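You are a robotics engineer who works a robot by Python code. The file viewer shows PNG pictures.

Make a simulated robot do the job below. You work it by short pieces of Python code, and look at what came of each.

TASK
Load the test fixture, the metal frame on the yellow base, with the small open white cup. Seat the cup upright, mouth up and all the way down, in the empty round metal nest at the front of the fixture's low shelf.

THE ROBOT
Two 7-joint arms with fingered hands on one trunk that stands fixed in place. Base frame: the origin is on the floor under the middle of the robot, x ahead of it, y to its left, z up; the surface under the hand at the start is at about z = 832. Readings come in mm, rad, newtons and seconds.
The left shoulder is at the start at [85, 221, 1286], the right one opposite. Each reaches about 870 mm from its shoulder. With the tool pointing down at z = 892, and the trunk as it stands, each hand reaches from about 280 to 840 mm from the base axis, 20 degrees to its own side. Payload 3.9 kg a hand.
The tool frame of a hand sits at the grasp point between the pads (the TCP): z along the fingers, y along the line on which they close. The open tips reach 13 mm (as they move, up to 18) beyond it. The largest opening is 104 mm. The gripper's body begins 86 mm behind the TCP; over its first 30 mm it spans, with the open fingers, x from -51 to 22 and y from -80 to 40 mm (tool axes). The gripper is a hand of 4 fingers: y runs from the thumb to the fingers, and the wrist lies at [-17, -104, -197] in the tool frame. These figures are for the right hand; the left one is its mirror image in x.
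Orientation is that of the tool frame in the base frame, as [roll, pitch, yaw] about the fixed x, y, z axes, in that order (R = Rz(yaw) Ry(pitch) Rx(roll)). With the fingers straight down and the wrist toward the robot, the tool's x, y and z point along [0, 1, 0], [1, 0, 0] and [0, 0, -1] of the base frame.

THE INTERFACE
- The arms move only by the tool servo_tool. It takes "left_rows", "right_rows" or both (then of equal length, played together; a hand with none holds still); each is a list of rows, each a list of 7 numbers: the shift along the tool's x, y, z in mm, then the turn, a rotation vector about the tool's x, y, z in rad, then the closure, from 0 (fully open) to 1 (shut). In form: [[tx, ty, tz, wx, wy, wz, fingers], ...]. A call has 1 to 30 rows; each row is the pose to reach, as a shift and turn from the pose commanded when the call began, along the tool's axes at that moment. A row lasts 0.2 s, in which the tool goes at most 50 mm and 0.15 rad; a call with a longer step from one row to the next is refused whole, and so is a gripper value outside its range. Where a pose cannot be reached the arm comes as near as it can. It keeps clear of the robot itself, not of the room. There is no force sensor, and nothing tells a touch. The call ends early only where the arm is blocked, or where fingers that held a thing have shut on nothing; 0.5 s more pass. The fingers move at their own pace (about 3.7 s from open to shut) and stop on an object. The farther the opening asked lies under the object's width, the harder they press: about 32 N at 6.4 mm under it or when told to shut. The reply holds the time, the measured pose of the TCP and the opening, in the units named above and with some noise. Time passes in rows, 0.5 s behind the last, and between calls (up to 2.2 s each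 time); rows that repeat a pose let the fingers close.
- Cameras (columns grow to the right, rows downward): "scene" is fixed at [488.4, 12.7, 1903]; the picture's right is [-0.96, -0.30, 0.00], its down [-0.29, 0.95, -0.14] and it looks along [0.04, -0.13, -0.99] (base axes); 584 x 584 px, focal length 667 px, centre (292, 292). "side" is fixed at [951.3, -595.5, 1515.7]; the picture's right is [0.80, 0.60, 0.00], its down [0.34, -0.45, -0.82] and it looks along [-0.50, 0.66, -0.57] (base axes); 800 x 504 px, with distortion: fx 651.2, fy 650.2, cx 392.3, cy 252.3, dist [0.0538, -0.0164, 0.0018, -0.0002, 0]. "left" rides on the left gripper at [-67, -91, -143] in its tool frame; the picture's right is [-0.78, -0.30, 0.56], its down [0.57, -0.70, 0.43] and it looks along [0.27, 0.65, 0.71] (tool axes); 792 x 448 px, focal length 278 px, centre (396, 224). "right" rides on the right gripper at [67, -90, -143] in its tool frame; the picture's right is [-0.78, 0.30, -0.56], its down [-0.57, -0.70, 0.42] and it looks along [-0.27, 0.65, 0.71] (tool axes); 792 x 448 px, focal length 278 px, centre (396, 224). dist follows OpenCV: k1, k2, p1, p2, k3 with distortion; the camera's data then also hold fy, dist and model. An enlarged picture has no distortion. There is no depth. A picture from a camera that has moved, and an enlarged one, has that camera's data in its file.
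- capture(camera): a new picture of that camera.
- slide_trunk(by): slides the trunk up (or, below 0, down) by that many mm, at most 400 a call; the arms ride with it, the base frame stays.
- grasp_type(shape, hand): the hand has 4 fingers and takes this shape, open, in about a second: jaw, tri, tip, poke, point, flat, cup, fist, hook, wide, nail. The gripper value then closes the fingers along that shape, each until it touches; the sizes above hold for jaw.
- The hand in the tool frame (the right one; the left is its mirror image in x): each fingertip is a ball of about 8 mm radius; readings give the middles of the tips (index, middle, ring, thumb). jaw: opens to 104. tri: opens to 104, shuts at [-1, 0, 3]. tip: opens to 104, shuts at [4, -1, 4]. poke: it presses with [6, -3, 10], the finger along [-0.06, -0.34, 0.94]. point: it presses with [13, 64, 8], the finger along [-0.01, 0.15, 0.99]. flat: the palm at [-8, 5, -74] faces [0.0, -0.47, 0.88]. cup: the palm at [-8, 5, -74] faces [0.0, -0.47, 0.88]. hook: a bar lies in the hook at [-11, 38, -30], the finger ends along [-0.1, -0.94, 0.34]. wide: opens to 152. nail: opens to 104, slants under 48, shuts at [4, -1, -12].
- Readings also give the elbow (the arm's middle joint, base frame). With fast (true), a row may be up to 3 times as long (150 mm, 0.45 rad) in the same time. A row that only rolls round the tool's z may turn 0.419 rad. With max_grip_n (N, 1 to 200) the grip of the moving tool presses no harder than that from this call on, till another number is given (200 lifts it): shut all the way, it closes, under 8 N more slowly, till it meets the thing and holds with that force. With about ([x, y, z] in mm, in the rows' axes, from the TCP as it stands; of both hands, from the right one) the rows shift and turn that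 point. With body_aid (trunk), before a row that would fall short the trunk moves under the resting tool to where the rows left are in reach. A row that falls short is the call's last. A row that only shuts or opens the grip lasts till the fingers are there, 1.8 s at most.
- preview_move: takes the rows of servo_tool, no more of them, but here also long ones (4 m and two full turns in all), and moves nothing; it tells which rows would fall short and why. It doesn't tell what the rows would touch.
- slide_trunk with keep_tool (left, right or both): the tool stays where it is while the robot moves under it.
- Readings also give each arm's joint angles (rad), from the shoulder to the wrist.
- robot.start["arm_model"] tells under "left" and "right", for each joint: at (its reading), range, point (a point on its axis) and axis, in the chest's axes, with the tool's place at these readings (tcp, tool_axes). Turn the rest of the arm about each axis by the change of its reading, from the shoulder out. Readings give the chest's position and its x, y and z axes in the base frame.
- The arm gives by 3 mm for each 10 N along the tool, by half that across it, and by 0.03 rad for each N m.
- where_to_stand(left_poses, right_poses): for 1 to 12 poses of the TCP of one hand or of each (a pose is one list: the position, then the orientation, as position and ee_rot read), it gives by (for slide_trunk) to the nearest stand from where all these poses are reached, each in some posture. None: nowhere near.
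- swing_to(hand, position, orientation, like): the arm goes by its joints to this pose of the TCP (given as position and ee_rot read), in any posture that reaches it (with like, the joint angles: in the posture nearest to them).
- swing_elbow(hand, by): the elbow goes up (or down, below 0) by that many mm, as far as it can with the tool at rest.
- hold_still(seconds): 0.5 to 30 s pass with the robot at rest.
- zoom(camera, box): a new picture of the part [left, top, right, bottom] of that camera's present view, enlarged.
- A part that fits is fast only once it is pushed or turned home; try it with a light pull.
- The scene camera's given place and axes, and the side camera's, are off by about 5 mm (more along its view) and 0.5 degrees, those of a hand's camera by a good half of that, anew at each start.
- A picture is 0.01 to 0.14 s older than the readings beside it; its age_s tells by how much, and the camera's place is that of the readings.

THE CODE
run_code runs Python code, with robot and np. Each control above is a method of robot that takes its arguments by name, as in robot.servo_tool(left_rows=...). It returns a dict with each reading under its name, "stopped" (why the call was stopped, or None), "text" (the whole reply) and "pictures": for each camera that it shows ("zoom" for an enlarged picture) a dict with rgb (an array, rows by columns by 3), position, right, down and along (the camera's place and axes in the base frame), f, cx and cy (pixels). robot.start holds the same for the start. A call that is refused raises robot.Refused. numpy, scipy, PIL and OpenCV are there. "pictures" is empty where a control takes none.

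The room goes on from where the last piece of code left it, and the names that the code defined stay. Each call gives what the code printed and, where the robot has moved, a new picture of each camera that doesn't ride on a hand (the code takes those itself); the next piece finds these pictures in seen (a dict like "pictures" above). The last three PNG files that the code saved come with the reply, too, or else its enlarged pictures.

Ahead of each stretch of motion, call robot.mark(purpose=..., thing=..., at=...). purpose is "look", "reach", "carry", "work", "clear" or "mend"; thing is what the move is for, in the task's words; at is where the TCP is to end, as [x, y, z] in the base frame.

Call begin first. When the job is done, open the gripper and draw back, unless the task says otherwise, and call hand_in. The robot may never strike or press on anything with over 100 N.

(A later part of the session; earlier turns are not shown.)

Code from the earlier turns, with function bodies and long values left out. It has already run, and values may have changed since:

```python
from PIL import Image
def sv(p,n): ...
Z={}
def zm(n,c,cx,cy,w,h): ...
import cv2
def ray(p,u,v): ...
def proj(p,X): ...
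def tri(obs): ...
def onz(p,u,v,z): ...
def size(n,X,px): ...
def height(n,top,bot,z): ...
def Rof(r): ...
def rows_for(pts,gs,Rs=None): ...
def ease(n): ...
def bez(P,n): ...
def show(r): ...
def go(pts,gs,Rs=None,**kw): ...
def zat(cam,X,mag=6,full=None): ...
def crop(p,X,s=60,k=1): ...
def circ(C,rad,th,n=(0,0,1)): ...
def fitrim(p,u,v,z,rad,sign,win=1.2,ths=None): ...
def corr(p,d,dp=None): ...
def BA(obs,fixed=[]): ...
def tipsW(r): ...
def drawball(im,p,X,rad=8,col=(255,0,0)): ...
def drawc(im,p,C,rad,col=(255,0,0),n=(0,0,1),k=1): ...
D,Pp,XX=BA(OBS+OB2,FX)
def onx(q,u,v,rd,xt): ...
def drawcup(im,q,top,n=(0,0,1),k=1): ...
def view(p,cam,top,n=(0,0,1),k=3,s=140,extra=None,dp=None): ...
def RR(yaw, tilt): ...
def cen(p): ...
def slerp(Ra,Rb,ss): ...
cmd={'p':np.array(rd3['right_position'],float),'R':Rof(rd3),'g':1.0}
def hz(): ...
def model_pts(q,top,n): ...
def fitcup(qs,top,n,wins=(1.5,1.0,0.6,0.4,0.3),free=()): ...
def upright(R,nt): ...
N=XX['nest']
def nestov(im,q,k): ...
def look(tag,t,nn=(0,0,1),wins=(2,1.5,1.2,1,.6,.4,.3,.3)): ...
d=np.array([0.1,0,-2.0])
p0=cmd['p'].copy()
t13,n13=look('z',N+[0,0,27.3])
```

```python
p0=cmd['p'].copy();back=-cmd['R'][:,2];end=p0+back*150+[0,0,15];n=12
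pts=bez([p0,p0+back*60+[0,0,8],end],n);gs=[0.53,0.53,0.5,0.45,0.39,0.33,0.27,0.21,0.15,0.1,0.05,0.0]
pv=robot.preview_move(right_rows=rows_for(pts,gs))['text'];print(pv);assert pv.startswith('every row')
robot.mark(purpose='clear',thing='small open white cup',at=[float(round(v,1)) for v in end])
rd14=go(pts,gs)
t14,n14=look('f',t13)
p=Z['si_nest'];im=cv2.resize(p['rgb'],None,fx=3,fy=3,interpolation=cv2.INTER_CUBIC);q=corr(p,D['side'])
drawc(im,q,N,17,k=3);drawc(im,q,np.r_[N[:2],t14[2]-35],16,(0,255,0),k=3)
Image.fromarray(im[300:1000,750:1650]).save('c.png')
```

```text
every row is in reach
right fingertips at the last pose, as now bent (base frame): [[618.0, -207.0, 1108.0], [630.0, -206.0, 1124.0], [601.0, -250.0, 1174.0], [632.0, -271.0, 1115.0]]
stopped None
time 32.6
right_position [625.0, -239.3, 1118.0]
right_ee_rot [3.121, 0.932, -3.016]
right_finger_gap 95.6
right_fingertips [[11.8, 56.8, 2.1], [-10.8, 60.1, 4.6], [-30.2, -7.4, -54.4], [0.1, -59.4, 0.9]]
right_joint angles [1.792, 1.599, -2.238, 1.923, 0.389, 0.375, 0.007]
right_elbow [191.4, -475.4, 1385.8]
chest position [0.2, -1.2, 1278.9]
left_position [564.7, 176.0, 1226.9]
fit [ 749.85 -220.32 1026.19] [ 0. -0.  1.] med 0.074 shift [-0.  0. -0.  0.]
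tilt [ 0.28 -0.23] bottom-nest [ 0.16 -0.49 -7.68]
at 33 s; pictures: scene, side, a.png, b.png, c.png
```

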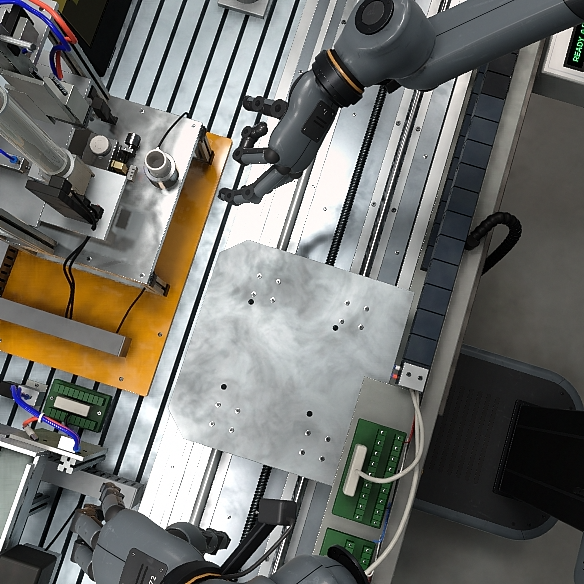

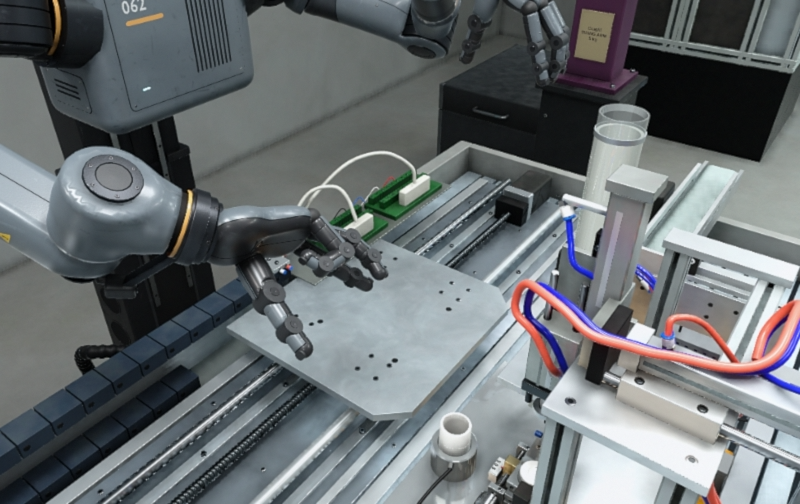

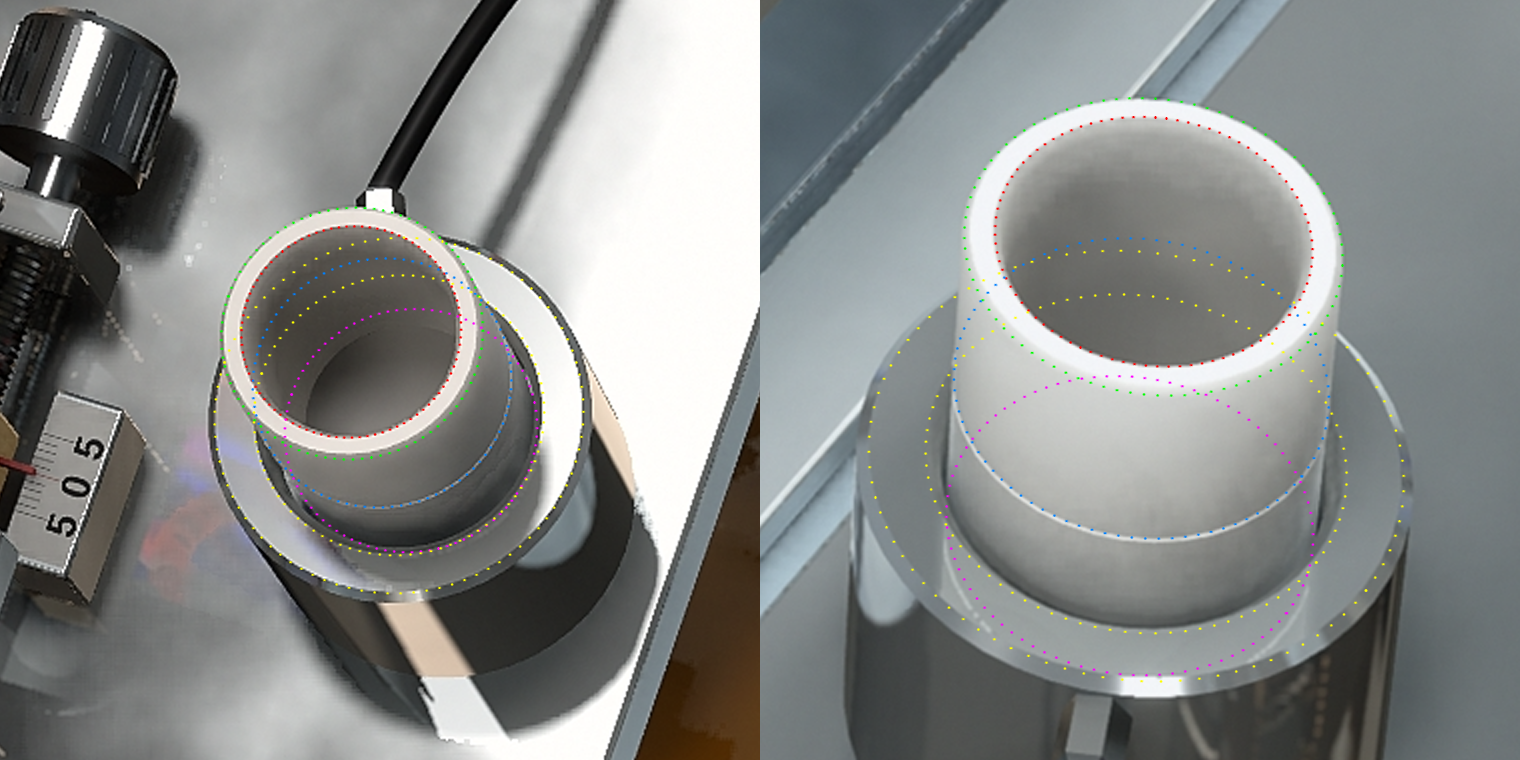

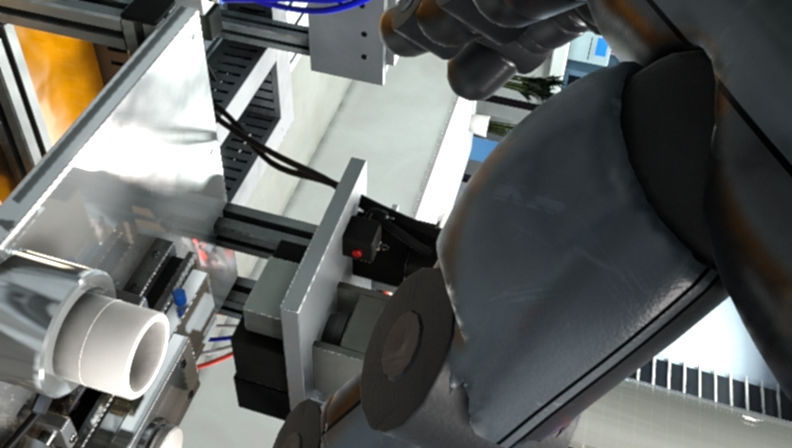

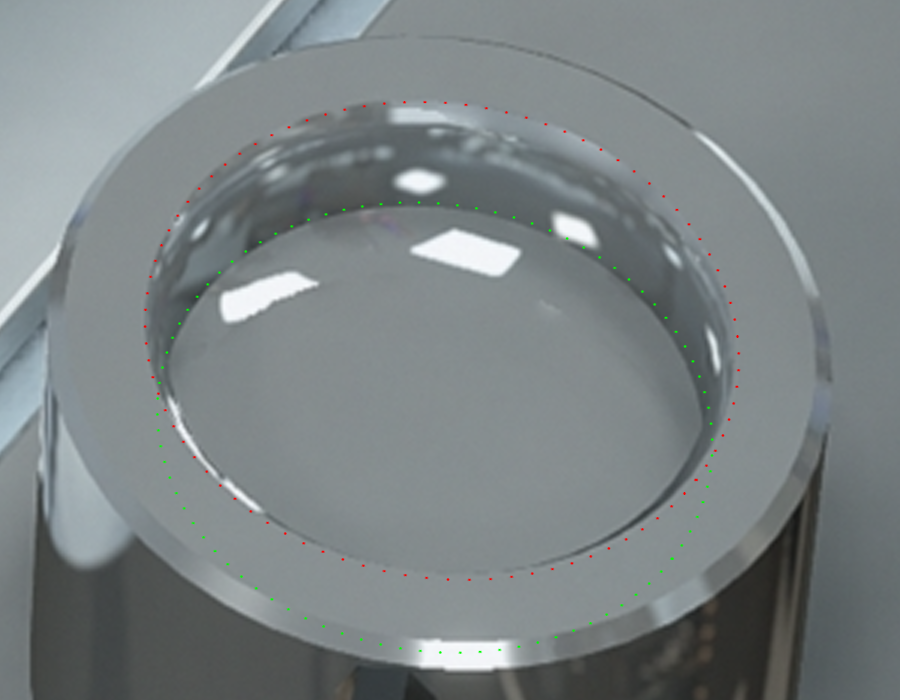

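Request:
hand_in()

```text
Handed in.
```

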